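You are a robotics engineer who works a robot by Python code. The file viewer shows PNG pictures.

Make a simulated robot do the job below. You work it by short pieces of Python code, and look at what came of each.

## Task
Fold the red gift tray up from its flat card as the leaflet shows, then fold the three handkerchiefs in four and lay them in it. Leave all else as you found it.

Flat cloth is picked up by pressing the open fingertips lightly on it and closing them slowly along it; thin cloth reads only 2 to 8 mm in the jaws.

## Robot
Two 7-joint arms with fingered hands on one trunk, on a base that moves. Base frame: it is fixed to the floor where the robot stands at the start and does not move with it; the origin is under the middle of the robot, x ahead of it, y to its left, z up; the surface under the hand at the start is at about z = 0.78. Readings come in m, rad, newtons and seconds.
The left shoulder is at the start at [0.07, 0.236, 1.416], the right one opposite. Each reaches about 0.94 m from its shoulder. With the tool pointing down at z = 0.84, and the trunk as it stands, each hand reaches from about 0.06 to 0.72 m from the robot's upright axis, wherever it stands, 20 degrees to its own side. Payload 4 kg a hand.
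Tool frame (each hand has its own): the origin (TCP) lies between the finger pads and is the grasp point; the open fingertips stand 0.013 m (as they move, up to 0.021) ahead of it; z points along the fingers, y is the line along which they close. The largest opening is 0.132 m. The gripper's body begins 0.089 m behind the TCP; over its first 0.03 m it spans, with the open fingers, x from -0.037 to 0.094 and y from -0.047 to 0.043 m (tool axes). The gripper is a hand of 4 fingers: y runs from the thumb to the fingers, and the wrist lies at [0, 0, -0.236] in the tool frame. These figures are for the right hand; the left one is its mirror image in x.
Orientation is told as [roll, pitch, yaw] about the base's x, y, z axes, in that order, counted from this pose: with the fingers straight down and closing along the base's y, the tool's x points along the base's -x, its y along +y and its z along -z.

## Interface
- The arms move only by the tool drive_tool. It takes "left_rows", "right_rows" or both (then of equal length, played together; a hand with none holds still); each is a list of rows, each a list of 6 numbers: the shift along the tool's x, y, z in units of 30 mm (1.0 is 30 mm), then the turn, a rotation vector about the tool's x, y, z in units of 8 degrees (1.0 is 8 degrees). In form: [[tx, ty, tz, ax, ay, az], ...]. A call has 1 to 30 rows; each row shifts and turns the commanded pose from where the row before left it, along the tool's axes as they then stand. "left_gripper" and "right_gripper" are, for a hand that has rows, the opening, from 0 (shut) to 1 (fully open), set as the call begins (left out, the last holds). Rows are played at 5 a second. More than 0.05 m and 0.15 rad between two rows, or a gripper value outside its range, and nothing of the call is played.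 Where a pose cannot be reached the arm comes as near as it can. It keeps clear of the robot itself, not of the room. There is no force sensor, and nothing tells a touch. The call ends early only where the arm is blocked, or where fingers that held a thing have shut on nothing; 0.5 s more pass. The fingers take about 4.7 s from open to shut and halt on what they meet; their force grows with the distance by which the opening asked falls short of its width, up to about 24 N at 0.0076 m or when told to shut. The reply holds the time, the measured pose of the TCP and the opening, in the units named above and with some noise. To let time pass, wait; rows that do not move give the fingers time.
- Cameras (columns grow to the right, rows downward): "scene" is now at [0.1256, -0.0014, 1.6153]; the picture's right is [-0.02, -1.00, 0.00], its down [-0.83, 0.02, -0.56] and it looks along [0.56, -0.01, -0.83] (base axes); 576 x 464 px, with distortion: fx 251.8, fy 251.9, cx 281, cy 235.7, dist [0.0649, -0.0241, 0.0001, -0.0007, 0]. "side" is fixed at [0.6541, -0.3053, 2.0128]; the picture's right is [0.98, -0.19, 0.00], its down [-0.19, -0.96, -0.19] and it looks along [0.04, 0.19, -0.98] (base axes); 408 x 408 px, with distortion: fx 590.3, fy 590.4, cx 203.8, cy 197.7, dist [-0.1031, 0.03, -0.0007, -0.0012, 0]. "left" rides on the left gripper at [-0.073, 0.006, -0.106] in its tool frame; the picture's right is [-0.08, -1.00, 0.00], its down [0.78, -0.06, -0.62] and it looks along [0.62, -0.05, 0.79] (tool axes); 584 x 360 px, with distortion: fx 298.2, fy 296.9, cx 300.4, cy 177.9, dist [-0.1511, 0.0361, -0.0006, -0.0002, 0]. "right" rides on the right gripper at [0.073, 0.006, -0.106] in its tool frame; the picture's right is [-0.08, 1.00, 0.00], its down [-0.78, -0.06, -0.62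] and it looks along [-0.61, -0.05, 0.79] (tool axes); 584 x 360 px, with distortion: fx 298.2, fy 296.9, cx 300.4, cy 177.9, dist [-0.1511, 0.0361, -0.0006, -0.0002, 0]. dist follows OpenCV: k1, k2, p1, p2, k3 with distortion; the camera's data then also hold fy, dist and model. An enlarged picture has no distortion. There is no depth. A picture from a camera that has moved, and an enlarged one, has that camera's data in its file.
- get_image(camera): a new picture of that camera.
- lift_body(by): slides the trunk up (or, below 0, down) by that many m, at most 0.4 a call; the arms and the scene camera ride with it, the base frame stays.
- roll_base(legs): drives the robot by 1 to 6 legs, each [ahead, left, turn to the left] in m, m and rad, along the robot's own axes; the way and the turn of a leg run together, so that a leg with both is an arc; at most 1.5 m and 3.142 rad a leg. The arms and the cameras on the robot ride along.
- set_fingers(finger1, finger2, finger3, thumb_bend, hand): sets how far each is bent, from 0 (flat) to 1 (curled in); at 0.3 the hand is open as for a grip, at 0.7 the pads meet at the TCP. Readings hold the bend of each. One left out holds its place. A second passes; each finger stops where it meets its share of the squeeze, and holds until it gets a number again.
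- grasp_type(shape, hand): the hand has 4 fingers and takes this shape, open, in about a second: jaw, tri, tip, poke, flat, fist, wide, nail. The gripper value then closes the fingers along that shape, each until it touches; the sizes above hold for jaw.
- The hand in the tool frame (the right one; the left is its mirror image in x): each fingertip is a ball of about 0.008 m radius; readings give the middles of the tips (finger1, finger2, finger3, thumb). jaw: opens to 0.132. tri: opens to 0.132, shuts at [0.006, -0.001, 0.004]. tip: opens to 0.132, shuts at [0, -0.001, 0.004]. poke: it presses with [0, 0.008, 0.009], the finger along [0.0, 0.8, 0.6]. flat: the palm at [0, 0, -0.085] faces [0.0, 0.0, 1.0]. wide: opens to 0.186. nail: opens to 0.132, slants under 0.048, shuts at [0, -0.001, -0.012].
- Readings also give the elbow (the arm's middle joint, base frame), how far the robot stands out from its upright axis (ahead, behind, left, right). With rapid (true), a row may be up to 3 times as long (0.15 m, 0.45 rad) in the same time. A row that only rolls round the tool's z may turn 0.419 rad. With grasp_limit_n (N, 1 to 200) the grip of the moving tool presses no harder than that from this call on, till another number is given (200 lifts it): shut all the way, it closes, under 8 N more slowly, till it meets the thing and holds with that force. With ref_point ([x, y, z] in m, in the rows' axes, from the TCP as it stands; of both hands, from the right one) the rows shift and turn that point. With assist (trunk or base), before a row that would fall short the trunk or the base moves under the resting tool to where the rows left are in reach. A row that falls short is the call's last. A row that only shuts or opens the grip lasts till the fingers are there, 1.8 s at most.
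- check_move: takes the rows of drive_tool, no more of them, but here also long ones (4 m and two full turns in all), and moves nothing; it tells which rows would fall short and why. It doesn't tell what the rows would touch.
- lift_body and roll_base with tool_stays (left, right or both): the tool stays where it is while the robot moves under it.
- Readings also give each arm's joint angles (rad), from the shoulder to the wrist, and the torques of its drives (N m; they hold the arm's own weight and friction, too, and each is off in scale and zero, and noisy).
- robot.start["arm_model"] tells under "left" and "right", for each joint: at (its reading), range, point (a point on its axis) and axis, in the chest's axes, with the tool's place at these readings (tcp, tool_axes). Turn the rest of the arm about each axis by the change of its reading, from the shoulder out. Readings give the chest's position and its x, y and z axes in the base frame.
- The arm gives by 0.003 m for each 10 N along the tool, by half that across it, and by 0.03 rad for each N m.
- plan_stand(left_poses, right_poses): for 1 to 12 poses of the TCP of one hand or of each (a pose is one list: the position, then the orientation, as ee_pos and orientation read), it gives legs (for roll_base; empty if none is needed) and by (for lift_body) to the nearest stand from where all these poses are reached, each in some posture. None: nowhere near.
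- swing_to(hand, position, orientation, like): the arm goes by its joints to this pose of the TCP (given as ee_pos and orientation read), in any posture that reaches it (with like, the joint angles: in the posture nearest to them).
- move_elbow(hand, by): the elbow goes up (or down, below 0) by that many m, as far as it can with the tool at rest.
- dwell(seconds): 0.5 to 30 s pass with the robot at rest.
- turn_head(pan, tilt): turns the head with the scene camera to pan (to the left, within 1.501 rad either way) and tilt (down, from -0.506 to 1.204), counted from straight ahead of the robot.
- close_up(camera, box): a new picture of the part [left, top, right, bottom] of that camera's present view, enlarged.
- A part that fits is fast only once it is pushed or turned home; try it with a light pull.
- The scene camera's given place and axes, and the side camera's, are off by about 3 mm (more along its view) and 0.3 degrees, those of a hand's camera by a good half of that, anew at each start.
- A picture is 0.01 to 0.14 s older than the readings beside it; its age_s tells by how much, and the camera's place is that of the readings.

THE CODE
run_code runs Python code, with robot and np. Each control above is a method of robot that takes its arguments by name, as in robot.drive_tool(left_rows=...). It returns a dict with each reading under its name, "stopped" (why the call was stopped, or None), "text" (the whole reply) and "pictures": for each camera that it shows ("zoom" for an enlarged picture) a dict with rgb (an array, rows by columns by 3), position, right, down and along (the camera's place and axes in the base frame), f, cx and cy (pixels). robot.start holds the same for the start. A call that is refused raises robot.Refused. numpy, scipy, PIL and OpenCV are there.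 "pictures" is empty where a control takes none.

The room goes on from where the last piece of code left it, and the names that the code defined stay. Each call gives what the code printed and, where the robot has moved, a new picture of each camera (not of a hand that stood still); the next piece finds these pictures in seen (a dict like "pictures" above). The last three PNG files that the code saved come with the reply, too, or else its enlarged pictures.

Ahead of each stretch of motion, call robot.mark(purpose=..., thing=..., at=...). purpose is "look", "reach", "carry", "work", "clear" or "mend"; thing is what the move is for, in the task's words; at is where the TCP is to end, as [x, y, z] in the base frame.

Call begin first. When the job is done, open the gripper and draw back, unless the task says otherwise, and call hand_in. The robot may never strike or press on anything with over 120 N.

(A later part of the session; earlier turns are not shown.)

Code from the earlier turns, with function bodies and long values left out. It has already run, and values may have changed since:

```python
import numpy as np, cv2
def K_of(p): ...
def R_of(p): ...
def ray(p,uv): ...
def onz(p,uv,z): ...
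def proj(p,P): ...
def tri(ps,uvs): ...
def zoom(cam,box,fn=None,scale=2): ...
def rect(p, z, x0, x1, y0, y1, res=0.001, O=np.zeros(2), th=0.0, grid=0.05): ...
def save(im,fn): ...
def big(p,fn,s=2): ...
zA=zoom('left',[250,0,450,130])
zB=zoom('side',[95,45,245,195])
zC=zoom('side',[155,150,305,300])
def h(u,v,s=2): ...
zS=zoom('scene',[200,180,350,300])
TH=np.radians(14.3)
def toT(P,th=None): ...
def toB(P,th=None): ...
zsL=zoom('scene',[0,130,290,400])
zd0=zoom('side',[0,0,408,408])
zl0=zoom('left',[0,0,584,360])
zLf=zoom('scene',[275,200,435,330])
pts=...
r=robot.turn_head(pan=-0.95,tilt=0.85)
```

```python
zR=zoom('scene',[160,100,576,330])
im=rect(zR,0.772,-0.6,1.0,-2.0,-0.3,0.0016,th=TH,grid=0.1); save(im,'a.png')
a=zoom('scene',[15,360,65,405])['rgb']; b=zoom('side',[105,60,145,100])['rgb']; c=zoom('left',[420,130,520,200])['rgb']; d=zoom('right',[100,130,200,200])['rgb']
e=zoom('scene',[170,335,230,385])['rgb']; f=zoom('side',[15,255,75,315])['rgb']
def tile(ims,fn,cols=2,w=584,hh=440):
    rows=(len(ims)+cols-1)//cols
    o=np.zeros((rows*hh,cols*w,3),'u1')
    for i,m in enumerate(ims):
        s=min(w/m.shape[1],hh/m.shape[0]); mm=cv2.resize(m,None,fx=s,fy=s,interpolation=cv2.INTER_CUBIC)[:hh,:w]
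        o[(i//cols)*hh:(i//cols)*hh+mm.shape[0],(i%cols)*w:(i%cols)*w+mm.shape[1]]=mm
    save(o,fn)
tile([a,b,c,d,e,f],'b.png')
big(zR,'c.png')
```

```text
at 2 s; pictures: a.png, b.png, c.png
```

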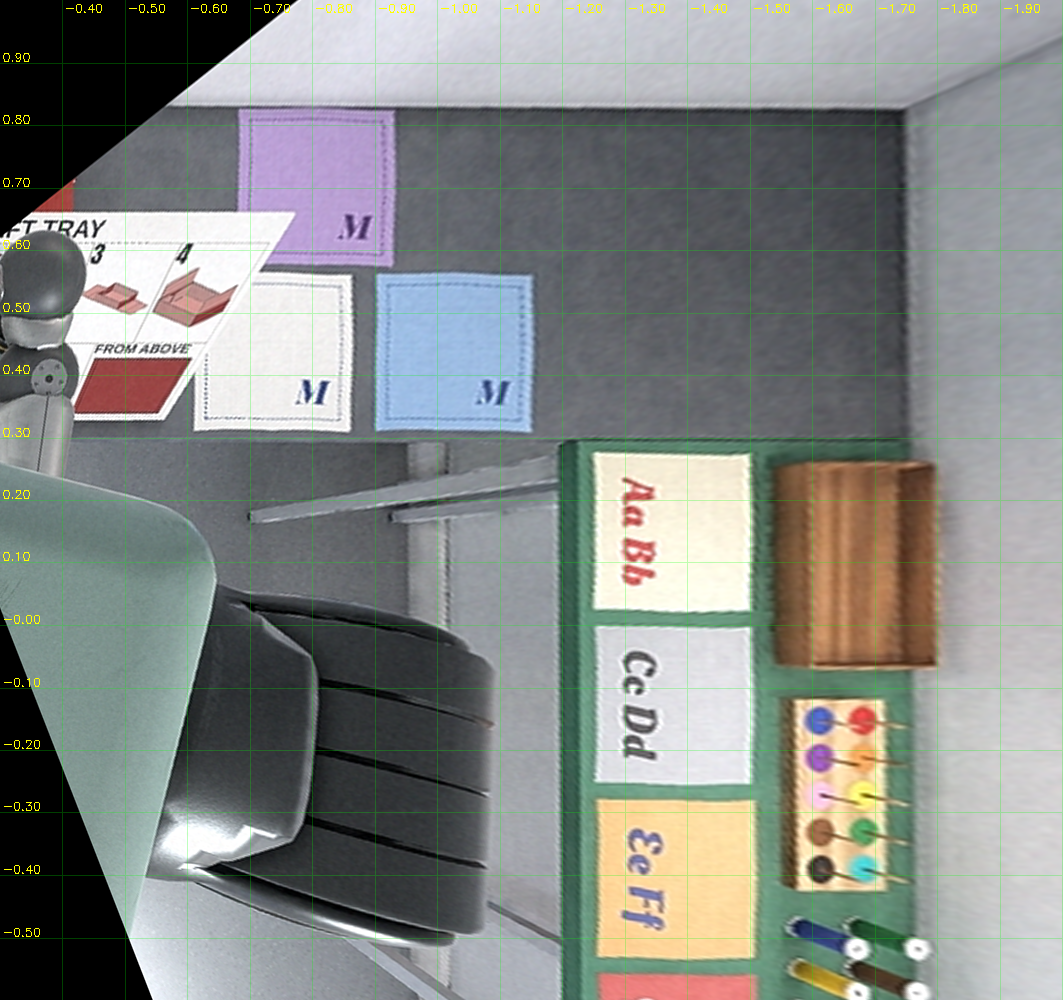

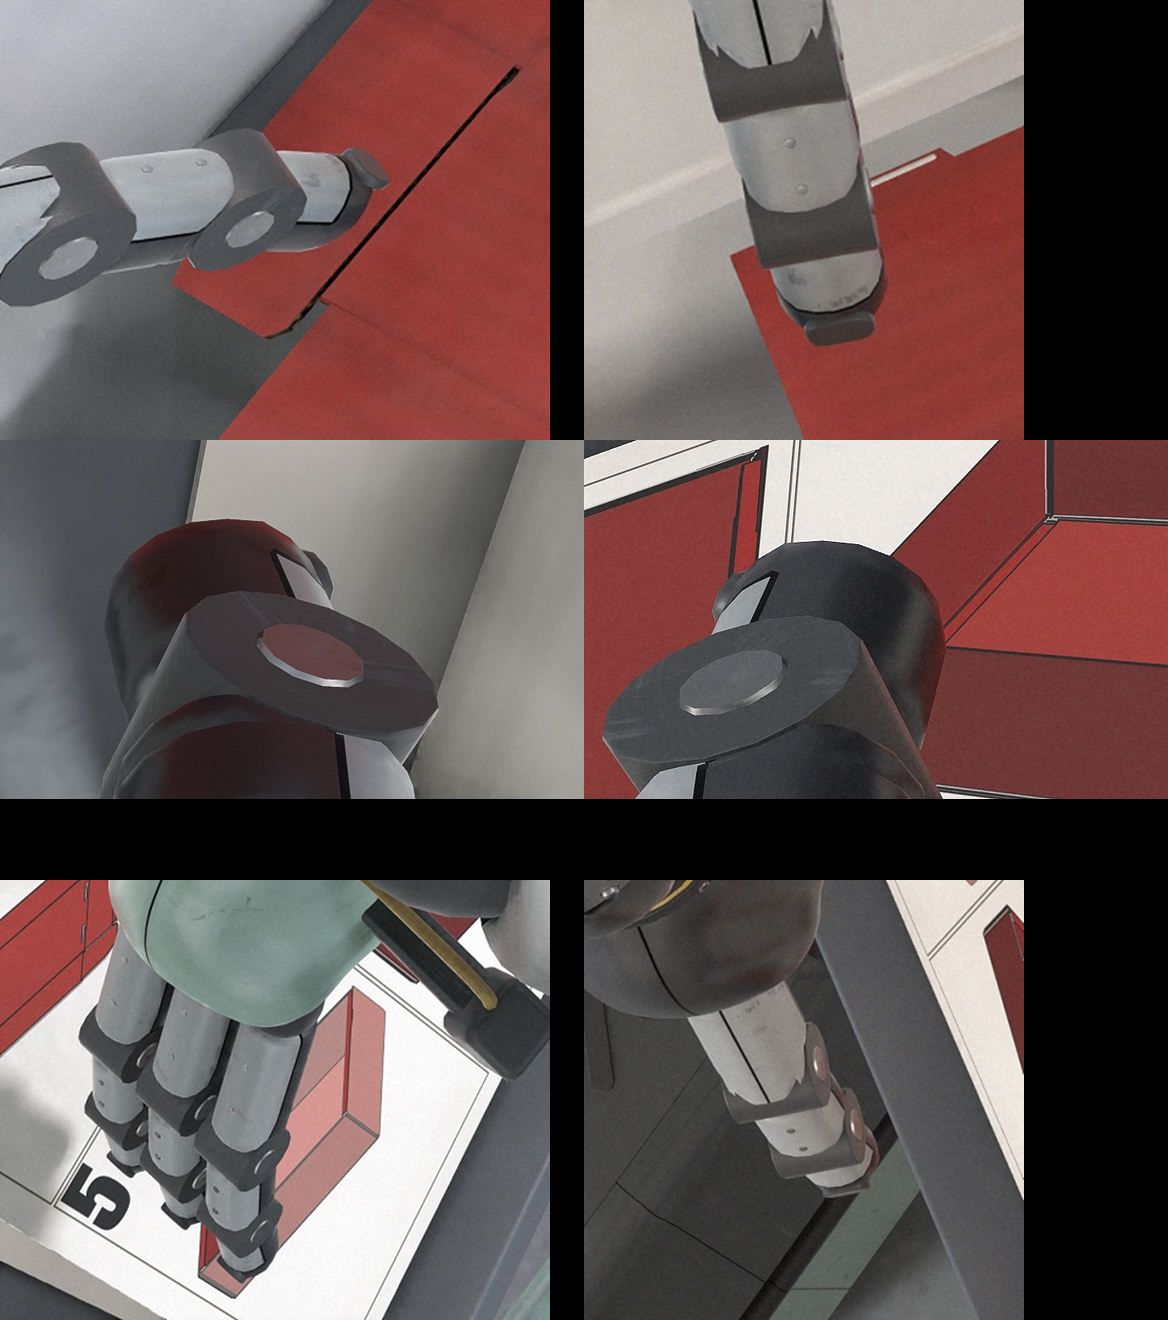

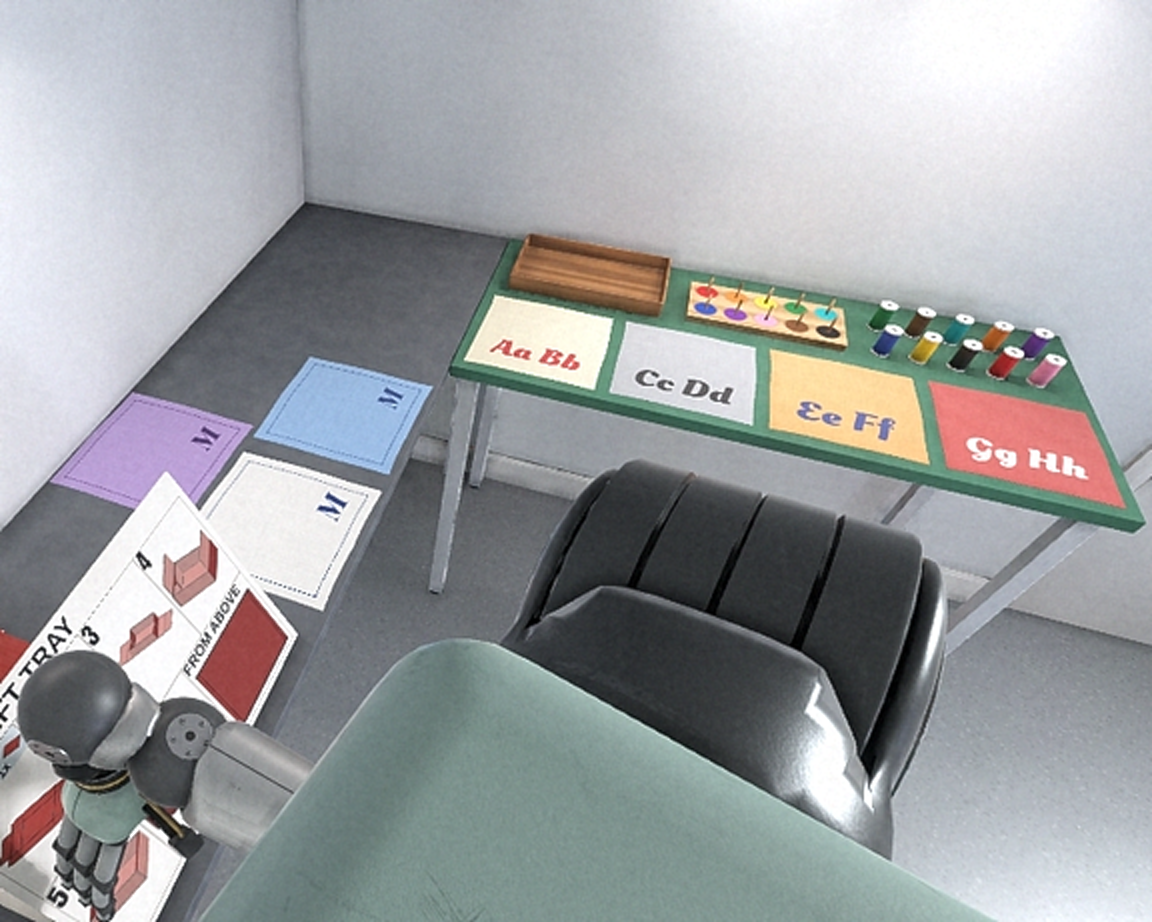

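```python
print('leg foot',toT(onz(zsL,[h(968,812),h(990,808)],0)))
print('green leg foot',toT(onz(zR,[h(430,592),h(444,592),h(468,486)],0)))
print('cab foot',toT(onz(zsL,[h(895,785)],0.0)))
from scipy.spatial.transform import Rotation as Rot
AM=robot.start['arm_model']
def fk(hand,q,chest,caxes):
    m=AM[hand]; at=np.array(m['at']); P=np.array(m['point'],float); A=np.array(m['axis'],float)
    pts=np.vstack([P,m['tcp']]); ax=A.copy(); T=np.array(m['tool_axes'],float)  # rows = axes
    for i in range(7):
        R=Rot.from_rotvec(ax[i]/np.linalg.norm(ax[i])*(q[i]-at[i])).as_matrix()
        pts[i+1:]=(pts[i+1:]-pts[i])@R.T+pts[i]; ax[i+1:]=ax[i+1:]@R.T; T=T@R.T
    C=np.array(caxes,float)
    return pts@C+np.array(chest), ax@C, (T@C).T   # R columns = tool axes
st=r
for hd in ['left','right']:
    p,a,R=fk(hd,st[hd+'_joint angles'],st['chest position'],st['chest axes']); print(p,R,np.linalg.norm(np.diff(p,axis=0),axis=1))
big(zoom('side',[0,140,140,360]),'a.png')
big(zoom('left',[230,60,430,360]),'b.png')
big(zoom('side',[0,0,230,170]),'c.png')
print(robot.check_move(right_rows=[[0,0,-8,0,0,0]]))
```

```text
leg foot [[ 0.3324 -0.0146  0.    ]
 [ 0.3284 -0.0512  0.    ]]
green leg foot [[ 0.2675 -1.2479 -0.    ]
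 [ 0.2316 -1.2619 -0.    ]
 [ 0.2727 -1.6786  0.    ]]
cab foot [[0.4048 0.0939 0.    ]]
[[0.0701 0.162  1.4162]
 [0.0701 0.2352 1.4162]
 [0.1175 0.2355 1.3235]
 [0.256  0.2319 1.1211]
 [0.5217 0.1955 1.2079]
 [0.5931 0.1957 1.2406]
 [0.5931 0.1961 1.1856]
 [0.5932 0.1972 1.0043]] [[-1.     -0.0015  0.0003]
 [-0.0015  1.      0.0061]
 [-0.0003  0.0061 -1.    ]] [0.0732 0.1042 0.2452 0.2818 0.0785 0.055  0.1813]
[[ 0.0701 -0.1625  1.4161]
 [ 0.0701 -0.2358  1.4161]
 [ 0.0528 -0.2345  1.3134]
 [ 0.0429 -0.2247  1.0686]
 [ 0.3107 -0.1689  1.1367]
 [ 0.3801 -0.1446  1.1643]
 [ 0.3797 -0.1446  1.1093]
 [ 0.3783 -0.1445  0.9279]] [[-1.      0.0027 -0.007 ]
 [ 0.0027  1.      0.0005]
 [ 0.007   0.0005 -1.    ]] [0.0733 0.1042 0.2452 0.2819 0.0785 0.055  0.1814]
{'stopped': None, 'text': 'right hand would fall short: row 1 (row 1: joint 6 at its end (1 is at the shoulder); short by 0.213 m and 0.0 rad; another posture of the arm reaches the last pose; with assist the robot looks for a place from which the rows are in reach)\nright fingertips at the last pose, as now bent (base frame): [[0.359, -0.07, 1.162], [0.382, -0.07, 1.162], [0.405, -0.07, 1.162], [0.382, -0.219, 1.163]]', 'right hand would fall short': 'row 1 (row 1: joint 6 at its end (1 is at the shoulder); short by 0.213 m and 0.0 rad; another posture of the arm reaches the last pose; with assist the robot looks for a place from which the rows are in reach)', 'right fingertips at the last pose, as now bent (base frame)': [[0.359, -0.07, 1.162], [0.382, -0.07, 1.162], [0.405, -0.07, 1.162], [0.382, -0.219, 1.163]], 'pictures': {}}
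at 2 s; pictures: scene, side, a.png, b.png, c.png
```

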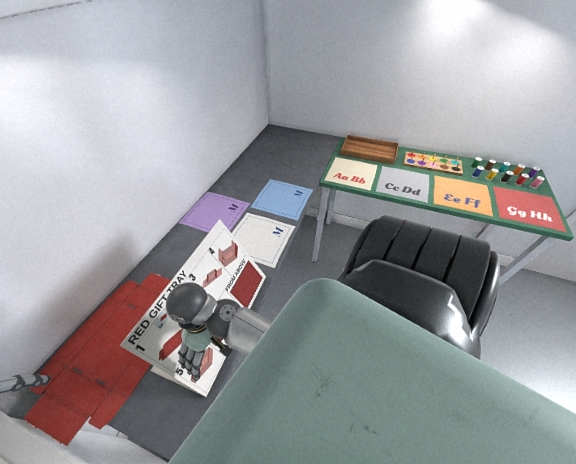

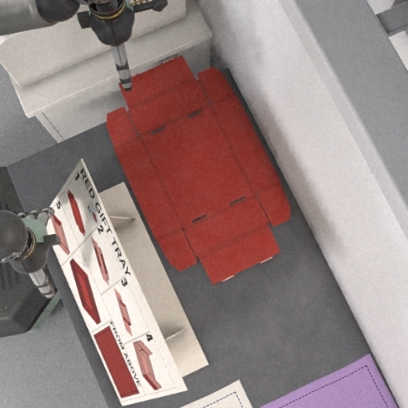

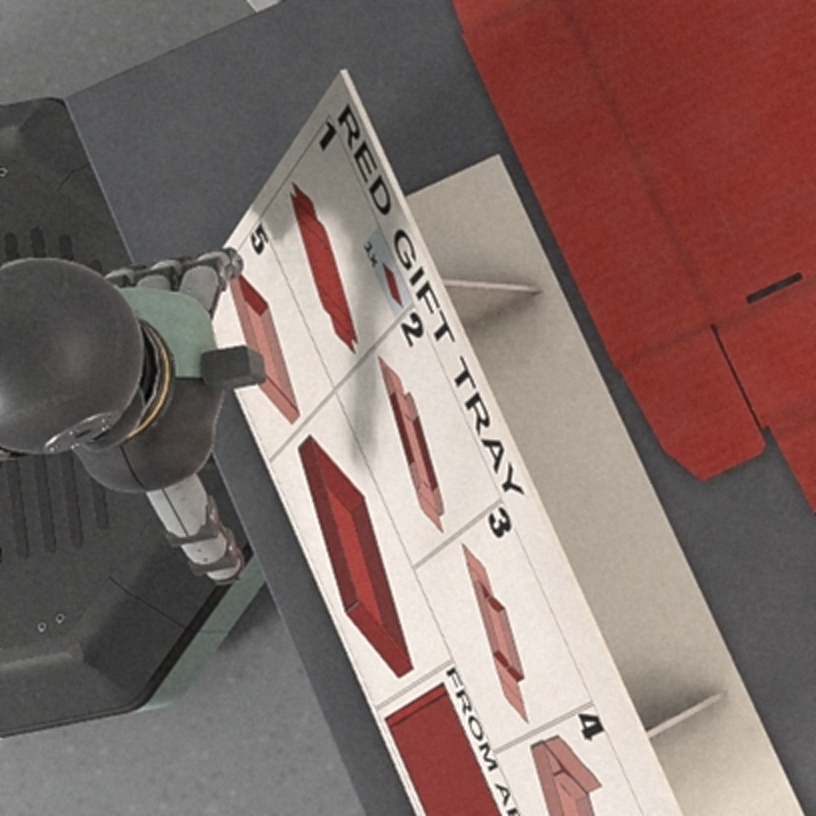

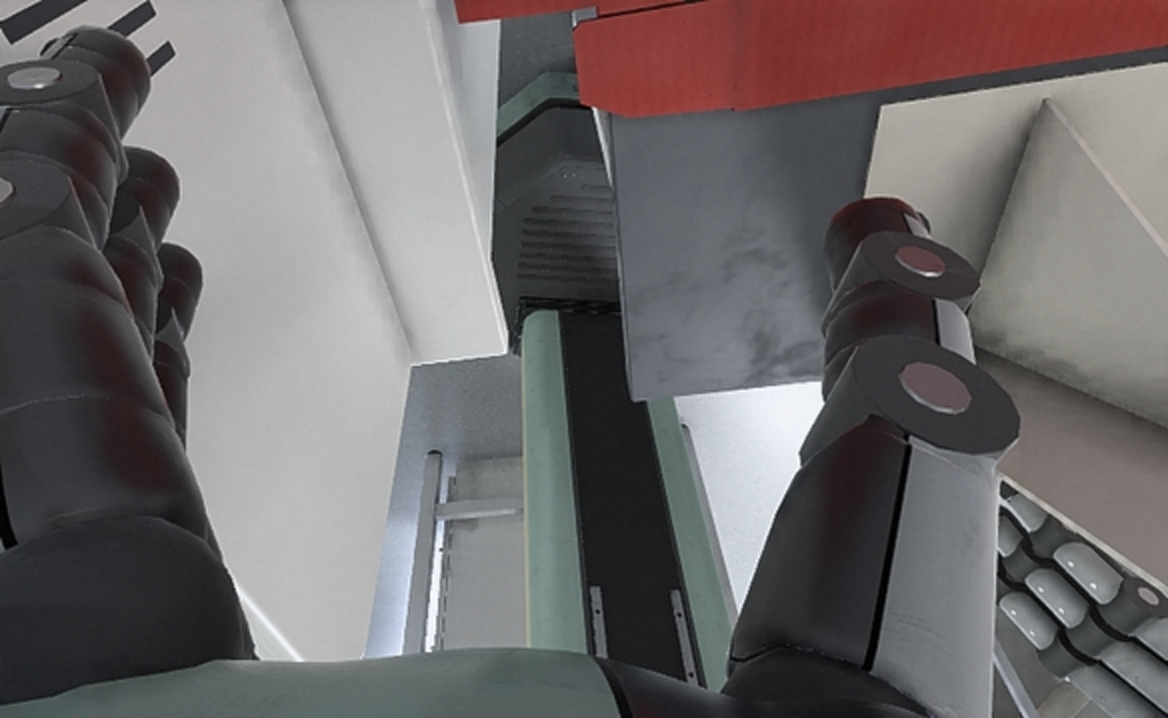

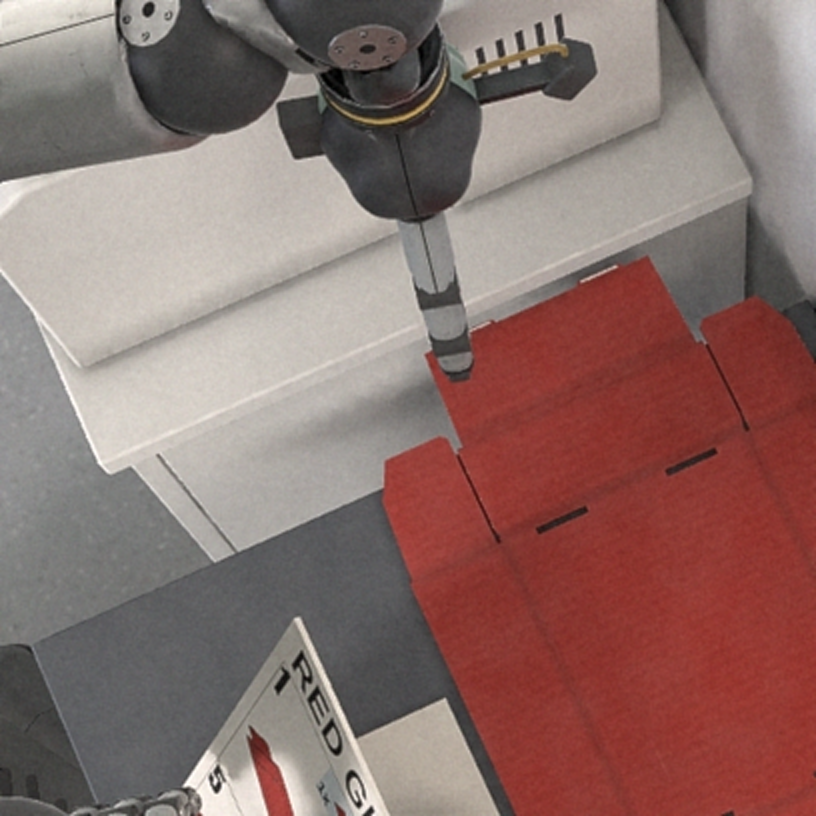

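```python
from scipy.optimize import least_squares
R0=np.diag([-1.,1,-1])
RT=Rot.from_euler('z',TH).as_matrix()   # T -> base
def rpy2R(o): return Rot.from_euler('xyz',o).as_matrix()@R0
def R2rpy(R): return Rot.from_matrix(R@R0.T).as_euler('xyz')
def ori(yaw=0,tx=0,ty=0):
    # T frame. yaw in deg; then lean: wrist goes toward +x' by tx deg and toward +y' by ty deg
    v=np.radians([-ty,tx,0.])
    return Rot.from_rotvec(v).as_matrix()@Rot.from_euler('z',np.radians(yaw)).as_matrix()@R0
def rodr(a,t):
    K=np.array([[0,-a[2],a[1]],[a[2],0,-a[0]],[-a[1],a[0],0]]); return np.eye(3)+np.sin(t)*K+(1-np.cos(t))*K@K
_AM={hd:(np.array(m['at']),np.vstack([m['point'],m['tcp']]),np.array(m['axis'])/np.linalg.norm(m['axis'],axis=1,keepdims=True),np.array(m['tool_axes']).T,np.array(m['range'])) for hd,m in AM.items()}
def fkc(hand,q):
    at,P,A,T,_=_AM[hand]; R=np.eye(3); t=np.zeros(3); pts=[];ax=[]
    for i in range(7):
        pts.append(R@P[i]+t); ax.append(R@A[i])
        Ri=rodr(A[i],q[i]-at[i]); t=t+R@(P[i]-Ri@P[i]); R=R@Ri
    pts.append(R@P[7]+t)
    return np.array(pts),np.array(ax),R@T
def fkT(hand,q,stand):
    p,a,R=fkc(hand,q); Rz=Rot.from_euler('z',stand[3]).as_matrix()
    return p@Rz.T+np.array(stand[:3]),a@Rz.T,Rz@R
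def ik(hand,pos,R,stand,q0,ez=None,w=0.3):
    rg=_AM[hand][4]
    def f(q):
        p,a,Rq=fkT(hand,q,stand)
        e=[*(p[7]-pos)*10,*Rot.from_matrix(Rq@R.T).as_rotvec()*3]
        if ez is not None: e.append(w*(p[3,2]-ez))
        return np.r_[e,0.003*(q-q0)]
    s=least_squares(f,np.clip(q0,rg[:,0]+1e-3,rg[:,1]-1e-3),bounds=(rg[:,0],rg[:,1]),max_nfev=60)
    p,a,Rq=fkT(hand,s.x,stand)
    return s.x,np.linalg.norm(p[7]-pos),np.linalg.norm(Rot.from_matrix(Rq@R.T).as_rotvec()),p
LF=np.array([[0.321+0.158*a,-0.138-0.42*b,0.775+0.268*a] for a in np.linspace(0,1,16) for b in np.linspace(0,1,43)])
def segd(P,a,b):
    t=np.clip((P-a)@(b-a)/max((b-a)@(b-a),1e-9),0,1); return np.linalg.norm(P-a-t[:,None]*(b-a),axis=1).min()
def clear(p,R=None,hand='right'):
    d=[segd(LF,p[1],p[3])-0.06,segd(LF,p[3],p[4])-0.052,segd(LF,p[4],p[5])-0.046,segd(LF,p[5],p[5]+(p[7]-p[5])*0.62)-0.046]
    return min(d),0.836-max(p[5,0]+0.046,p[4,0]+0.046)
qL0=np.array([0.5,0.6,-0.3,1.4,0.3,-1.2,0.]); qR0=np.array([0.5,0.6,-0.3,1.4,-0.3,-1.2,0.])
for stand in [(0.20,-0.38,1.44,0.),(0.12,-0.33,1.40,0.)]:
  print(stand)
  for hand,pos,R in [('left',(0.545,-0.09,0.775),ori(-90,-8)),('left',(0.62,-0.09,0.785),ori(-90)),('right',(0.68,-0.25,0.785),ori(90)),('right',(0.745,-0.25,0.775),ori(90,8)),('right',(0.62,-0.33,0.785),ori(90)),('right',(0.6,-0.45,1.08),ori(90)),('left',(0.55,-0.09,1.08),ori(-90))]:
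    for ez in [1.0,1.2,1.35]:
        q,ep,er,p=ik(hand,np.array(pos),R,stand,qL0 if hand=='left' else qR0,ez)
        print(hand,pos,np.round(q,2),'err %.3f %.3f'%(ep,er),'elb',np.round(p[3],2),'clr %.3f %.3f'%clear(p))
```

```text
(0.2, -0.38, 1.44, 0.0)
left (0.545, -0.09, 0.775) [-0.36 -0.05  0.22  1.75 -0.2  -1.25 -0.03] err 0.000 0.000 elb [ 0.17 -0.16  1.1 ] clr 0.001 0.278
left (0.545, -0.09, 0.775) [-0.07  0.78 -0.59  1.71 -0.79 -0.87  1.5 ] err 0.000 0.000 elb [0.27 0.09 1.18] clr 0.021 0.278
left (0.545, -0.09, 0.775) [ 0.51  0.97 -1.44  1.72 -0.64 -0.68  1.92] err 0.000 0.000 elb [0.38 0.12 1.25] clr 0.021 0.270
left (0.62, -0.09, 0.785) [-0.08 -0.01  0.15  1.54  0.03 -1.46 -0.18] err 0.000 0.000 elb [ 0.27 -0.14  1.09] clr -0.028 0.170
left (0.62, -0.09, 0.785) [ 0.06  0.32 -0.04  1.38 -1.19 -1.22  1.19] err 0.000 0.001 elb [ 0.32 -0.04  1.11] clr 0.063 0.170
left (0.62, -0.09, 0.785) [ 0.28  0.64 -0.64  1.38 -1.18 -0.83  1.66] err 0.001 0.001 elb [0.37 0.05 1.17] clr 0.104 0.165
right (0.68, -0.25, 0.785) [ 0.49 -0.39 -0.63  0.6  -0.01 -1.22 -2.4 ] err 0.000 0.001 elb [ 0.44 -0.47  1.17] clr 0.034 0.110
right (0.68, -0.25, 0.785) [ 0.65 -0.36 -0.8   0.44 -0.53 -1.08 -1.83] err 0.000 0.000 elb [ 0.48 -0.47  1.2 ] clr 0.071 0.110
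right (0.68, -0.25, 0.785) [ 0.74 -0.4  -0.93  0.28 -0.67 -0.93 -1.65] err 0.000 0.000 elb [ 0.49 -0.46  1.23] clr 0.095 0.110
right (0.745, -0.25, 0.775) [ 0.71 -0.4  -0.45  0.3  -0.23 -1.12 -2.34] err 0.039 0.090 elb [ 0.49 -0.47  1.22] clr 0.096 0.054
right (0.745, -0.25, 0.775) [ 0.71 -0.4  -0.45  0.3  -0.23 -1.11 -2.33] err 0.039 0.090 elb [ 0.49 -0.47  1.22] clr 0.097 0.054
right (0.745, -0.25, 0.775) [ 0.71 -0.4  -0.45  0.3  -0.23 -1.11 -2.33] err 0.039 0.090 elb [ 0.49 -0.47  1.22] clr 0.097 0.054
right (0.62, -0.33, 0.785) [ 0.17 -0.13 -0.67  1.2  -0.07 -1.41 -2.39] err 0.000 0.000 elb [ 0.35 -0.55  1.11] clr -0.033 0.170
right (0.62, -0.33, 0.785) [ 0.79 -0.01 -1.5   0.97 -1.12 -0.66 -0.77] err 0.000 0.000 elb [ 0.52 -0.58  1.2 ] clr 0.091 0.135
right (0.62, -0.33, 0.785) [ 1.28 -0.29 -2.57  1.13 -0.63  0.08  0.04] err 0.000 0.000 elb [ 0.57 -0.5   1.32] clr 0.093 0.170
right (0.6, -0.45, 1.08) [-0.02  0.01 -0.46  2.2  -0.   -2.01 -2.68] err 0.043 0.167 elb [ 0.29 -0.61  1.09] clr 0.089 0.223
right (0.6, -0.45, 1.08) [-0.02  0.01 -0.46  2.2  -0.   -2.01 -2.68] err 0.043 0.167 elb [ 0.29 -0.61  1.09] clr 0.089 0.223
right (0.6, -0.45, 1.08) [-0.02  0.01 -0.46  2.2  -0.   -2.01 -2.68] err 0.043 0.167 elb [ 0.29 -0.61  1.09] clr 0.089 0.223
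left (0.55, -0.09, 1.08) [-0.29 -0.05  0.18  2.46  0.   -2.01 -0.19] err 0.040 0.159 elb [ 0.2  -0.16  1.1 ] clr 0.063 0.285
left (0.55, -0.09, 1.08) [-0.29 -0.05  0.18  2.46  0.   -2.01 -0.19] err 0.040 0.159 elb [ 0.2  -0.16  1.1 ] clr 0.063 0.285
left (0.55, -0.09, 1.08) [-0.29 -0.05  0.18  2.46  0.   -2.01 -0.19] err 0.040 0.159 elb [ 0.2  -0.16  1.1 ] clr 0.063 0.285
(0.12, -0.33, 1.4, 0.0)
left (0.545, -0.09, 0.775) [-0.18 -0.01  0.01  1.72  0.04 -1.4  -0.06] err 0.000 0.000 elb [ 0.15 -0.1   1.05] clr -0.002 0.278
left (0.545, -0.09, 0.775) [ 0.09  0.52 -0.41  1.61 -1.12 -1.07  1.56] err 0.000 0.001 elb [0.24 0.07 1.1 ] clr 0.021 0.278
left (0.545, -0.09, 0.775) [ 0.41  0.75 -0.97  1.63 -1.03 -0.81  1.92] err 0.000 0.000 elb [0.31 0.12 1.16] clr 0.021 0.266
left (0.62, -0.09, 0.785) [ 0.13  0.    0.01  1.42  0.03 -1.55 -0.04] err 0.000 0.000 elb [ 0.26 -0.09  1.06] clr -0.007 0.170
left (0.62, -0.09, 0.785) [ 0.37  0.3  -0.24  1.18 -1.36 -1.2   1.47] err 0.000 0.000 elb [ 0.34 -0.    1.1 ] clr 0.080 0.170
left (0.62, -0.09, 0.785) [ 0.6   0.53 -0.85  1.2  -1.3  -0.76  1.83] err 0.001 0.001 elb [0.38 0.06 1.16] clr 0.105 0.156
right (0.68, -0.25, 0.785) [ 0.64 -0.36 -0.45  0.54 -0.01 -1.26 -2.56] err 0.000 0.001 elb [ 0.4  -0.43  1.16] clr 0.015 0.110
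right (0.68, -0.25, 0.785) [ 0.82 -0.34 -0.62  0.29 -0.54 -1.08 -2.  ] err 0.000 0.000 elb [ 0.44 -0.43  1.2 ] clr 0.056 0.110
right (0.68, -0.25, 0.785) [ 0.92 -0.4  -0.66  0.07 -0.54 -0.95 -1.98] err 0.000 0.000 elb [ 0.45 -0.41  1.23] clr 0.077 0.110
right (0.745, -0.25, 0.775) [ 0.87 -0.4  -0.24  0.18 -0.   -1.14 -2.68] err 0.046 0.104 elb [ 0.45 -0.42  1.22] clr 0.074 0.069
right (0.745, -0.25, 0.775) [ 0.87 -0.4  -0.24  0.18 -0.   -1.14 -2.68] err 0.046 0.104 elb [ 0.45 -0.42  1.22] clr 0.074 0.068
right (0.745, -0.25, 0.775) [ 0.87 -0.4  -0.24  0.18 -0.   -1.13 -2.68] err 0.046 0.104 elb [ 0.45 -0.42  1.22] clr 0.075 0.068
right (0.62, -0.33, 0.785) [ 0.28 -0.14 -0.47  1.17 -0.09 -1.49 -2.56] err 0.000 0.000 elb [ 0.31 -0.5   1.08] clr -0.048 0.170
right (0.62, -0.33, 0.785) [ 0.94  0.05 -1.5   0.91 -1.18 -0.5  -0.83] err 0.000 0.000 elb [ 0.47 -0.55  1.2 ] clr 0.076 0.145
right (0.62, -0.33, 0.785) [ 1.26 -0.06 -2.23  1.04 -0.88  0.03 -0.35] err 0.000 0.000 elb [ 0.51 -0.52  1.28] clr 0.094 0.170
right (0.6, -0.45, 1.08) [ 1.65  0.53 -1.7   1.87 -1.47  0.04 -0.23] err 0.000 0.001 elb [ 0.5  -0.71  1.42] clr 0.129 0.190
right (0.6, -0.45, 1.08) [ 1.65  0.53 -1.7   1.87 -1.47  0.04 -0.23] err 0.000 0.001 elb [ 0.5  -0.71  1.42] clr 0.129 0.190
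right (0.6, -0.45, 1.08) [ 1.65  0.53 -1.7   1.87 -1.47  0.04 -0.23] err 0.000 0.000 elb [ 0.5  -0.71  1.42] clr 0.129 0.190
left (0.55, -0.09, 1.08) [-0.06 -0.    0.01  2.3   0.   -2.01 -0.01] err 0.060 0.235 elb [ 0.2  -0.09  1.05] clr 0.050 0.293
left (0.55, -0.09, 1.08) [-0.06 -0.    0.01  2.3   0.   -2.01 -0.01] err 0.060 0.235 elb [ 0.2  -0.09  1.05] clr 0.050 0.293
left (0.55, -0.09, 1.08) [-0.06 -0.    0.01  2.3   0.   -2.01 -0.01] err 0.060 0.235 elb [ 0.2  -0.09  1.05] clr 0.050 0.293
at 2 s; pictures: none, as the robot has not moved
```

```python
from scipy.spatial.transform import Slerp
from scipy.interpolate import PchipInterpolator
ST=dict(r)
CMD={}
def upd(res):
    for k,v in res.items():
        if k not in('pictures','text'): ST[k]=v
    return res
def meas(hd):
    return RT.T@np.array(ST[hd+'_ee_pos']), RT.T@rpy2R(ST[hd+'_orientation'])
def sync(*hds):
    for hd in (hds or ('left','right')): CMD[hd]=meas(hd)
sync()
def standT():
    c=RT.T@np.array(ST['chest position']); return (c[0],c[1],c[2],ST['robot x, y, heading'][2]-TH)
def tipsT(hd):
    p,R=meas(hd); return p+np.array(ST[hd+'_fingertips'])@R.T
def show(*hds):
    print('t',ST['clock'],'stopped',ST['stopped'],'stand',np.round(standT(),3))
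    for hd in (hds or ('left','right')):
        p,R=meas(hd); c=CMD[hd]
        print(hd,'T',np.round(p,4),'d',np.round((p-c[0])*1000,1),'dR',np.round(np.degrees(Rot.from_matrix(R@c[1].T).as_rotvec()),1),'z',np.round(R[:,2],2),'y',np.round(R[:,1],2),'w',ST[hd+'_gripper_width'],ST[hd+'_shape'])
        print('   q',np.round(ST[hd+'_joint angles'],2),'tq',np.round(ST[hd+'_joint torques'],2),'elb',np.round(RT.T@np.array(ST[hd+'_elbow']),2))
def curve(start,wps,v=0.04,w=0.12,n=None,ease=True):
    """poses (one per row) along a smooth path through the waypoints; v m/row, w rad/row"""
    P=[np.array(start[0],float)];Rs=[start[1]]
    for wp in wps:
        if isinstance(wp,tuple) and len(wp)==2: p,R=wp
        else: p,R=wp,None
        P.append(np.array(P[-1] if p is None else p,float)); Rs.append(Rs[-1] if R is None else R)
    P=np.array(P); RR=Rot.from_matrix(np.array(Rs))
    d=np.array([max(np.linalg.norm(P[i+1]-P[i])/v,(RR[i].inv()*RR[i+1]).magnitude()/w,1e-3) for i in range(len(P)-1)])
    s=np.r_[0,np.cumsum(d)]
    f=PchipInterpolator(s,P); g=Slerp(s,RR)
    if n is None: n=int(np.ceil(s[-1]-1e-6))+(1 if ease and s[-1]>2 else 0)
    n=max(n,1)
    inc=np.ones(n)
    if ease and n>3: inc[0]=inc[-1]=0.5
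    u=np.clip(np.cumsum(inc)/inc.sum()*s[-1],0,s[-1])
    return [(f(x),g(x).as_matrix()) for x in u]
def torows(start,poses):
    p,R=start; rows=[]
    for p2,R2 in poses:
        rows.append([*(R.T@(p2-p)/0.03),*(Rot.from_matrix(R.T@R2).as_rotvec()/np.radians(8))]); p,R=p2,R2
    return [[float(round(x,5)) for x in r_] for r_ in rows]
def plan(L=None,R=None,v=0.04,w=0.12,n=None,ease=True):
    W={k:x for k,x in (('left',L),('right',R)) if x is not None}
    N=n or max(len(curve(CMD[k],x,v,w,None,ease)) for k,x in W.items())
    return {k:curve(CMD[k],x,v,w,N,ease) for k,x in W.items()}
def check(pl):
    for a in range(0,1):
        kw={k+'_rows':torows(CMD[k],x)[:30] for k,x in pl.items()}
        t=robot.check_move(**kw)['text']; print('\n'.join(l for l in t.split('\n') if 'fingertips' not in l))
def play(pl,gl=None,gr=None,resync=False,**kw):
    N=len(next(iter(pl.values())))
    for a in range(0,N,30):
        k2=dict(kw)
        for k,x in pl.items(): k2[k+'_rows']=torows(CMD[k],x[a:a+30])
        if a==0:
            if gl is not None: k2['left_gripper']=float(gl)
            if gr is not None: k2['right_gripper']=float(gr)
        res=upd(robot.drive_tool(**k2))
        for k,x in pl.items(): CMD[k]=x[a:a+30][-1]
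        if res['stopped']:
            print('STOPPED',res['stopped']); sync(*pl.keys()); return res
    extra=[l for l in res['text'].split('\n') if not any(l.startswith(s) for s in('clock','left_','right_','trunk','robot x','stands','chest','head'))]
    if extra: print('NOTE',extra)
    if resync: sync(*pl.keys())
    return res
def go(L=None,R=None,gl=None,gr=None,v=0.04,w=0.12,n=None,ease=True,resync=False,**kw):
    return play(plan(L,R,v,w,n,ease),gl,gr,resync,**kw)
def mark(purpose,thing,at): robot.mark(purpose=purpose,thing=thing,at=[float(x) for x in RT@np.array(at,float)])
def Rz(d): return Rot.from_euler('z',d,degrees=True).as_matrix()
def sim(hd,poses,stand=None,q=None):
    stand=stand or standT(); q=np.array(ST[hd+'_joint angles']) if q is None else q; out=[]
    for p,R in poses:
        q,ep,er,pts=ik(hd,p,R,stand,q); out.append((q,ep,er,pts))
    return out
bU=np.array([0.508,0,0.862]); bU/=np.linalg.norm(bU); nF=np.array([-bU[2],0,bU[0]]); eY=np.array([0,1.,0])
zt=(-bU+eY)/2**.5; RG=np.column_stack([np.cross(-nF,zt),-nF,zt])
PG=np.array([0.479,-0.348,1.042])-0.027*bU
for stand in [(0.0,-0.45,1.416,0.),(0.0,-0.55,1.416,0.)]:
    start=(np.array([0.38,stand[1]-0.1445,0.926]),ori(0))
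    ps=curve(start,[((0.38,-0.48,1.05),Rot.from_matrix(ori(-50,0,-30)).as_matrix()),(PG+0.075*bU-0.02*eY,RG),(PG,RG)])
    o=sim('right',ps,stand)
    for x in o[::3]+o[-1:]: print(np.round(x[0],2),'%.3f %.3f'%x[1:3],np.round(x[3][3],2),np.round(clear(x[3]),3))
    print()
z=zoom('side',[75,150,115,190])['rgb']; z2=zoom('side',[160,355,200,400])['rgb']; z3=zoom('side',[95,195,150,240])['rgb']; z4=zoom('left',[430,90,584,280])['rgb']
tile([z,z2,z3,z4],'a.png')
```

```text
[-0.15 -0.04 -0.21  2.08 -0.11 -1.96 -1.22] 0.000 0.000 [ 0.05 -0.66  1.07] [0.036 0.407]
[-0.16 -0.2  -0.17  2.16 -0.   -2.01 -1.08] 0.015 0.058 [ 0.04 -0.61  1.08] [0.051 0.411]
[-0.2  -0.39 -0.12  2.23 -0.   -2.01 -0.86] 0.022 0.086 [ 0.04 -0.55  1.1 ] [0.071 0.422]
[-0.18 -0.4  -0.21  2.22  0.22 -2.01 -0.65] 0.025 0.098 [ 0.04 -0.54  1.1 ] [0.077 0.42 ]
[ 0.01 -0.4  -0.26  1.98  0.45 -2.01 -0.41] 0.044 0.180 [ 0.1  -0.54  1.1 ] [0.036 0.359]
[ 0.26 -0.4  -0.27  1.67  0.8  -2.01 -0.33] 0.053 0.265 [ 0.18 -0.54  1.12] [0.018 0.289]
[ 0.32 -0.4  -0.31  1.58  1.05 -2.01 -0.22] 0.048 0.359 [ 0.2  -0.54  1.13] [0.016 0.282]
[ 0.24 -0.4  -0.33  1.55  1.11 -2.01 -0.34] 0.033 0.285 [ 0.17 -0.54  1.12] [-0.025  0.304]

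[-0.14 -0.04 -0.23  2.08 -0.11 -1.96 -1.19] 0.000 0.000 [ 0.05 -0.76  1.07] [0.099 0.407]
[-0.12 -0.2  -0.31  2.1  -0.   -2.01 -0.93] 0.010 0.038 [ 0.06 -0.71  1.08] [0.064 0.405]
[-0.13 -0.38 -0.33  2.11 -0.   -2.01 -0.62] 0.008 0.029 [ 0.06 -0.65  1.1 ] [0.072 0.407]
[-0.06 -0.4  -0.43  2.06  0.28 -2.01 -0.45] 0.003 0.012 [ 0.08 -0.64  1.1 ] [0.08  0.397]
[ 0.15 -0.4  -0.5   1.8   0.74 -2.01 -0.41] 0.020 0.103 [ 0.14 -0.64  1.11] [0.049 0.344]
[ 0.32 -0.4  -0.52  1.61  1.11 -2.01 -0.37] 0.034 0.257 [ 0.19 -0.64  1.13] [0.038 0.311]
[ 0.33 -0.4  -0.56  1.6   1.29 -2.01 -0.2 ] 0.053 0.368 [ 0.19 -0.63  1.13] [0.039 0.322]
[ 0.25 -0.4  -0.58  1.55  1.38 -2.01 -0.33] 0.056 0.305 [ 0.17 -0.63  1.12] [0.016 0.341]
at 2 s; pictures: a.png
```

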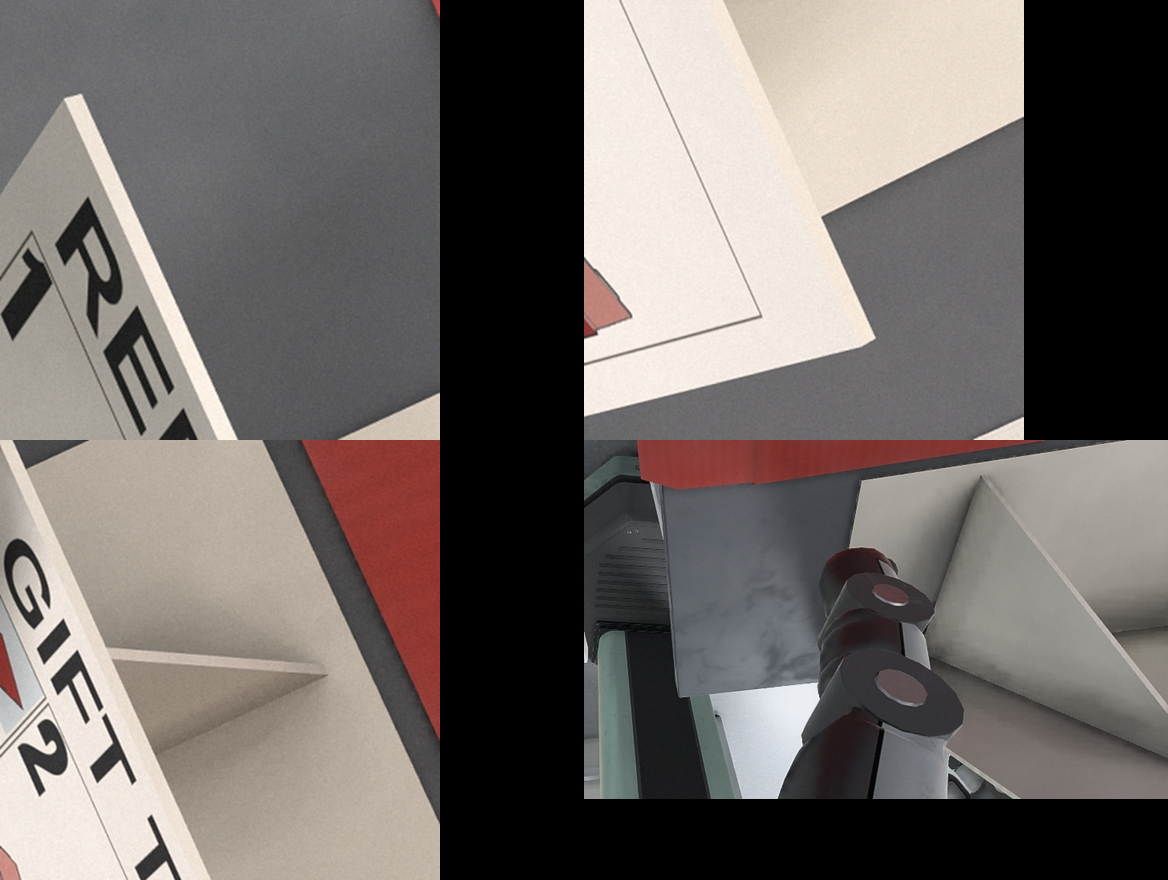

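```python
def margin(hd,q):
    rg=_AM[hd][4]; return np.minimum(q-rg[:,0],rg[:,1]-q).min()
def rob2T(stand,p,R=None):
    Z=Rot.from_euler('z',stand[3]).as_matrix(); P=Z@np.array(p,float)+np.array([stand[0],stand[1],0])
    return P if R is None else (P,Z@R)
for stand in [(0.10,-0.82,1.416,np.radians(35)),(0.10,-0.82,1.416,np.radians(50)),(0.14,-0.82,1.416,np.radians(45)),(0.14,-0.82,1.46,np.radians(45))]:
    start=rob2T(stand,[0.38,-0.1445,0.926+stand[2]-1.416],R0)
    mid=Slerp([0,1],Rot.from_matrix([start[1],RG]))(0.7).as_matrix()
    ps=curve(start,[((0.50,-0.56,1.09),mid),(PG+0.075*bU-0.02*eY,RG),(PG,RG)])
    o=sim('right',ps,stand)
    print(np.round(stand,2))
    for x in o[::4]+o[-1:]: print(np.round(x[0],2),'%.3f %.3f'%x[1:3],np.round(x[3][3],2),np.round(clear(x[3]),3),'m %.2f'%margin('right',x[0]))
    st2=(stand[0],stand[1],stand[2],stand[3]-np.radians(85))
    Z=Rz(-85); c=np.array([stand[0],stand[1],0])
    ps=curve((Z@(PG-c)+c,Z@RG),[((0.54,-1.365,1.02),Rz(-90)@RG)])
    print('park from',ps[0][0])
    o=sim('right',ps,st2,o[-1][0])
    for x in o[-1:]: print(np.round(x[0],2),'%.3f %.3f'%x[1:3],np.round(x[3][3],2),'m %.2f'%margin('right',x[0]))
```

```text
[ 0.1  -0.82  1.42  0.61]
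[-0.14 -0.03 -0.2   2.08 -0.11 -1.97 -1.22] 0.000 0.000 [ 0.26 -0.97  1.07] [0.117 0.289] m 0.04
[-0.12 -0.17 -0.11  2.11 -0.   -2.01 -0.99] 0.044 0.165 [ 0.24 -0.93  1.07] [0.106 0.272] m 0.00
[-0.05 -0.38 -0.01  2.06 -0.   -2.01 -0.62] 0.071 0.265 [ 0.23 -0.86  1.09] [0.065 0.257] m 0.00
[ 0.08 -0.4  -0.09  1.96  0.37 -2.01 -0.35] 0.070 0.266 [ 0.26 -0.83  1.1 ] [0.035 0.239] m 0.00
[ 0.26 -0.4  -0.18  1.78  0.85 -2.01 -0.19] 0.036 0.189 [ 0.3  -0.79  1.12] [0.05  0.221] m 0.00
[ 0.52 -0.4  -0.31  1.49  1.47 -2.01 -0.12] 0.039 0.143 [ 0.36 -0.75  1.16] [0.08  0.224] m 0.00
[ 0.44 -0.4  -0.36  1.49  1.47 -2.01 -0.07] 0.086 0.175 [ 0.34 -0.76  1.14] [0.039 0.246] m 0.00
park from [ 0.5969 -1.1613  1.0188]
[ 1.4  -0.22  2.13  0.56  1.31 -0.49 -1.14] 0.000 0.000 [ 0.22 -1.25  1.34] m 0.15
[ 0.1  -0.82  1.42  0.87]
[-0.14 -0.04 -0.2   2.08 -0.11 -1.97 -1.23] 0.000 0.000 [ 0.3  -0.92  1.07] [0.018 0.327] m 0.04
[-0.12 -0.18 -0.03  2.12 -0.   -2.01 -1.07] 0.039 0.146 [ 0.27 -0.89  1.07] [0.02  0.289] m 0.00
[-0.07 -0.37  0.14  2.14 -0.   -2.01 -0.79] 0.069 0.262 [ 0.24 -0.84  1.09] [0.014 0.268] m 0.00
[-0.01 -0.4   0.13  2.13  0.27 -2.01 -0.52] 0.079 0.307 [ 0.24 -0.81  1.09] [0.013 0.255] m 0.00
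[ 0.06 -0.4   0.1   2.11  0.56 -2.01 -0.26] 0.065 0.281 [ 0.25 -0.8   1.1 ] [0.027 0.246] m 0.00
[ 0.35 -0.4   0.11  1.8   0.94 -2.01 -0.06] 0.020 0.104 [ 0.31 -0.73  1.13] [0.061 0.205] m 0.00
[ 0.49 -0.4   0.08  1.5   1.47 -1.98 -0.26] 0.021 0.061 [ 0.34 -0.7   1.15] [0.032 0.214] m 0.00
[ 0.47 -0.4   0.07  1.48  1.47 -1.98 -0.27] 0.033 0.092 [ 0.33 -0.7   1.15] [0.017 0.219] m 0.00
park from [ 0.5969 -1.1613  1.0188]
[ 0.83 -0.22  0.71  1.09  1.35 -1.85 -0.58] 0.000 0.000 [ 0.27 -1.16  1.2 ] m 0.11
[ 0.14 -0.82  1.42  0.79]
[-0.15 -0.03 -0.2   2.08 -0.11 -1.97 -1.22] 0.000 0.000 [ 0.33 -0.94  1.07] [0.055 0.273] m 0.04
[-0.16 -0.18 -0.09  2.15 -0.   -2.01 -1.01] 0.039 0.150 [ 0.29 -0.91  1.07] [0.054 0.258] m 0.00
[-0.15 -0.39  0.02  2.18 -0.   -2.01 -0.68] 0.066 0.255 [ 0.25 -0.86  1.09] [0.039 0.253] m 0.00
[-0.09 -0.4  -0.05  2.17  0.32 -2.01 -0.4 ] 0.070 0.279 [ 0.26 -0.84  1.1 ] [0.03  0.248] m 0.00
[ 0.02 -0.4  -0.1   2.11  0.66 -2.01 -0.14] 0.048 0.221 [ 0.28 -0.81  1.1 ] [0.04  0.235] m 0.00
[ 0.37 -0.4  -0.13  1.7   1.29 -2.01 -0.13] 0.004 0.053 [ 0.36 -0.74  1.13] [0.068 0.201] m 0.00
[ 0.4  -0.4  -0.19  1.55  1.47 -1.99 -0.11] 0.053 0.133 [ 0.36 -0.73  1.14] [0.031 0.219] m 0.00
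[ 0.4  -0.4  -0.19  1.55  1.47 -1.99 -0.11] 0.053 0.133 [ 0.36 -0.73  1.14] [0.031 0.219] m 0.00
park from [ 0.6324 -1.1193  1.0188]
[ 0.76 -0.23  0.57  1.12  1.37 -1.96 -0.57] 0.000 0.000 [ 0.28 -1.16  1.19] m 0.05
[ 0.14 -0.82  1.46  0.79]
[-0.15 -0.03 -0.2   2.08 -0.11 -1.96 -1.22] 0.000 0.000 [ 0.33 -0.94  1.11] [0.057 0.273] m 0.05
[-0.15 -0.18 -0.08  2.1  -0.   -2.01 -1.02] 0.031 0.117 [ 0.29 -0.91  1.12] [0.061 0.251] m 0.00
[-0.12 -0.38  0.06  2.1  -0.   -2.01 -0.71] 0.053 0.201 [ 0.26 -0.85  1.14] [0.051 0.239] m 0.00
[-0.06 -0.4   0.01  2.07  0.34 -2.01 -0.48] 0.056 0.218 [ 0.27 -0.84  1.14] [0.044 0.229] m 0.00
[ 0.04 -0.4  -0.03  2.    0.71 -2.01 -0.27] 0.037 0.170 [ 0.29 -0.81  1.14] [0.051 0.218] m 0.00
[ 0.39 -0.4  -0.07  1.56  1.47 -2.01 -0.39] 0.001 0.034 [ 0.36 -0.74  1.18] [0.071 0.194] m 0.00
[ 0.39 -0.4  -0.13  1.49  1.47 -1.99 -0.2 ] 0.071 0.172 [ 0.36 -0.74  1.18] [0.045 0.208] m 0.00
[ 0.39 -0.4  -0.13  1.49  1.47 -1.99 -0.2 ] 0.071 0.172 [ 0.36 -0.74  1.18] [0.045 0.208] m 0.00
park from [ 0.6324 -1.1193  1.0188]
[ 0.86 -0.27  0.86  0.99  1.34 -1.73 -0.73] 0.000 0.000 [ 0.29 -1.16  1.25] m 0.13
at 2 s; pictures: none, as the robot has not moved
```

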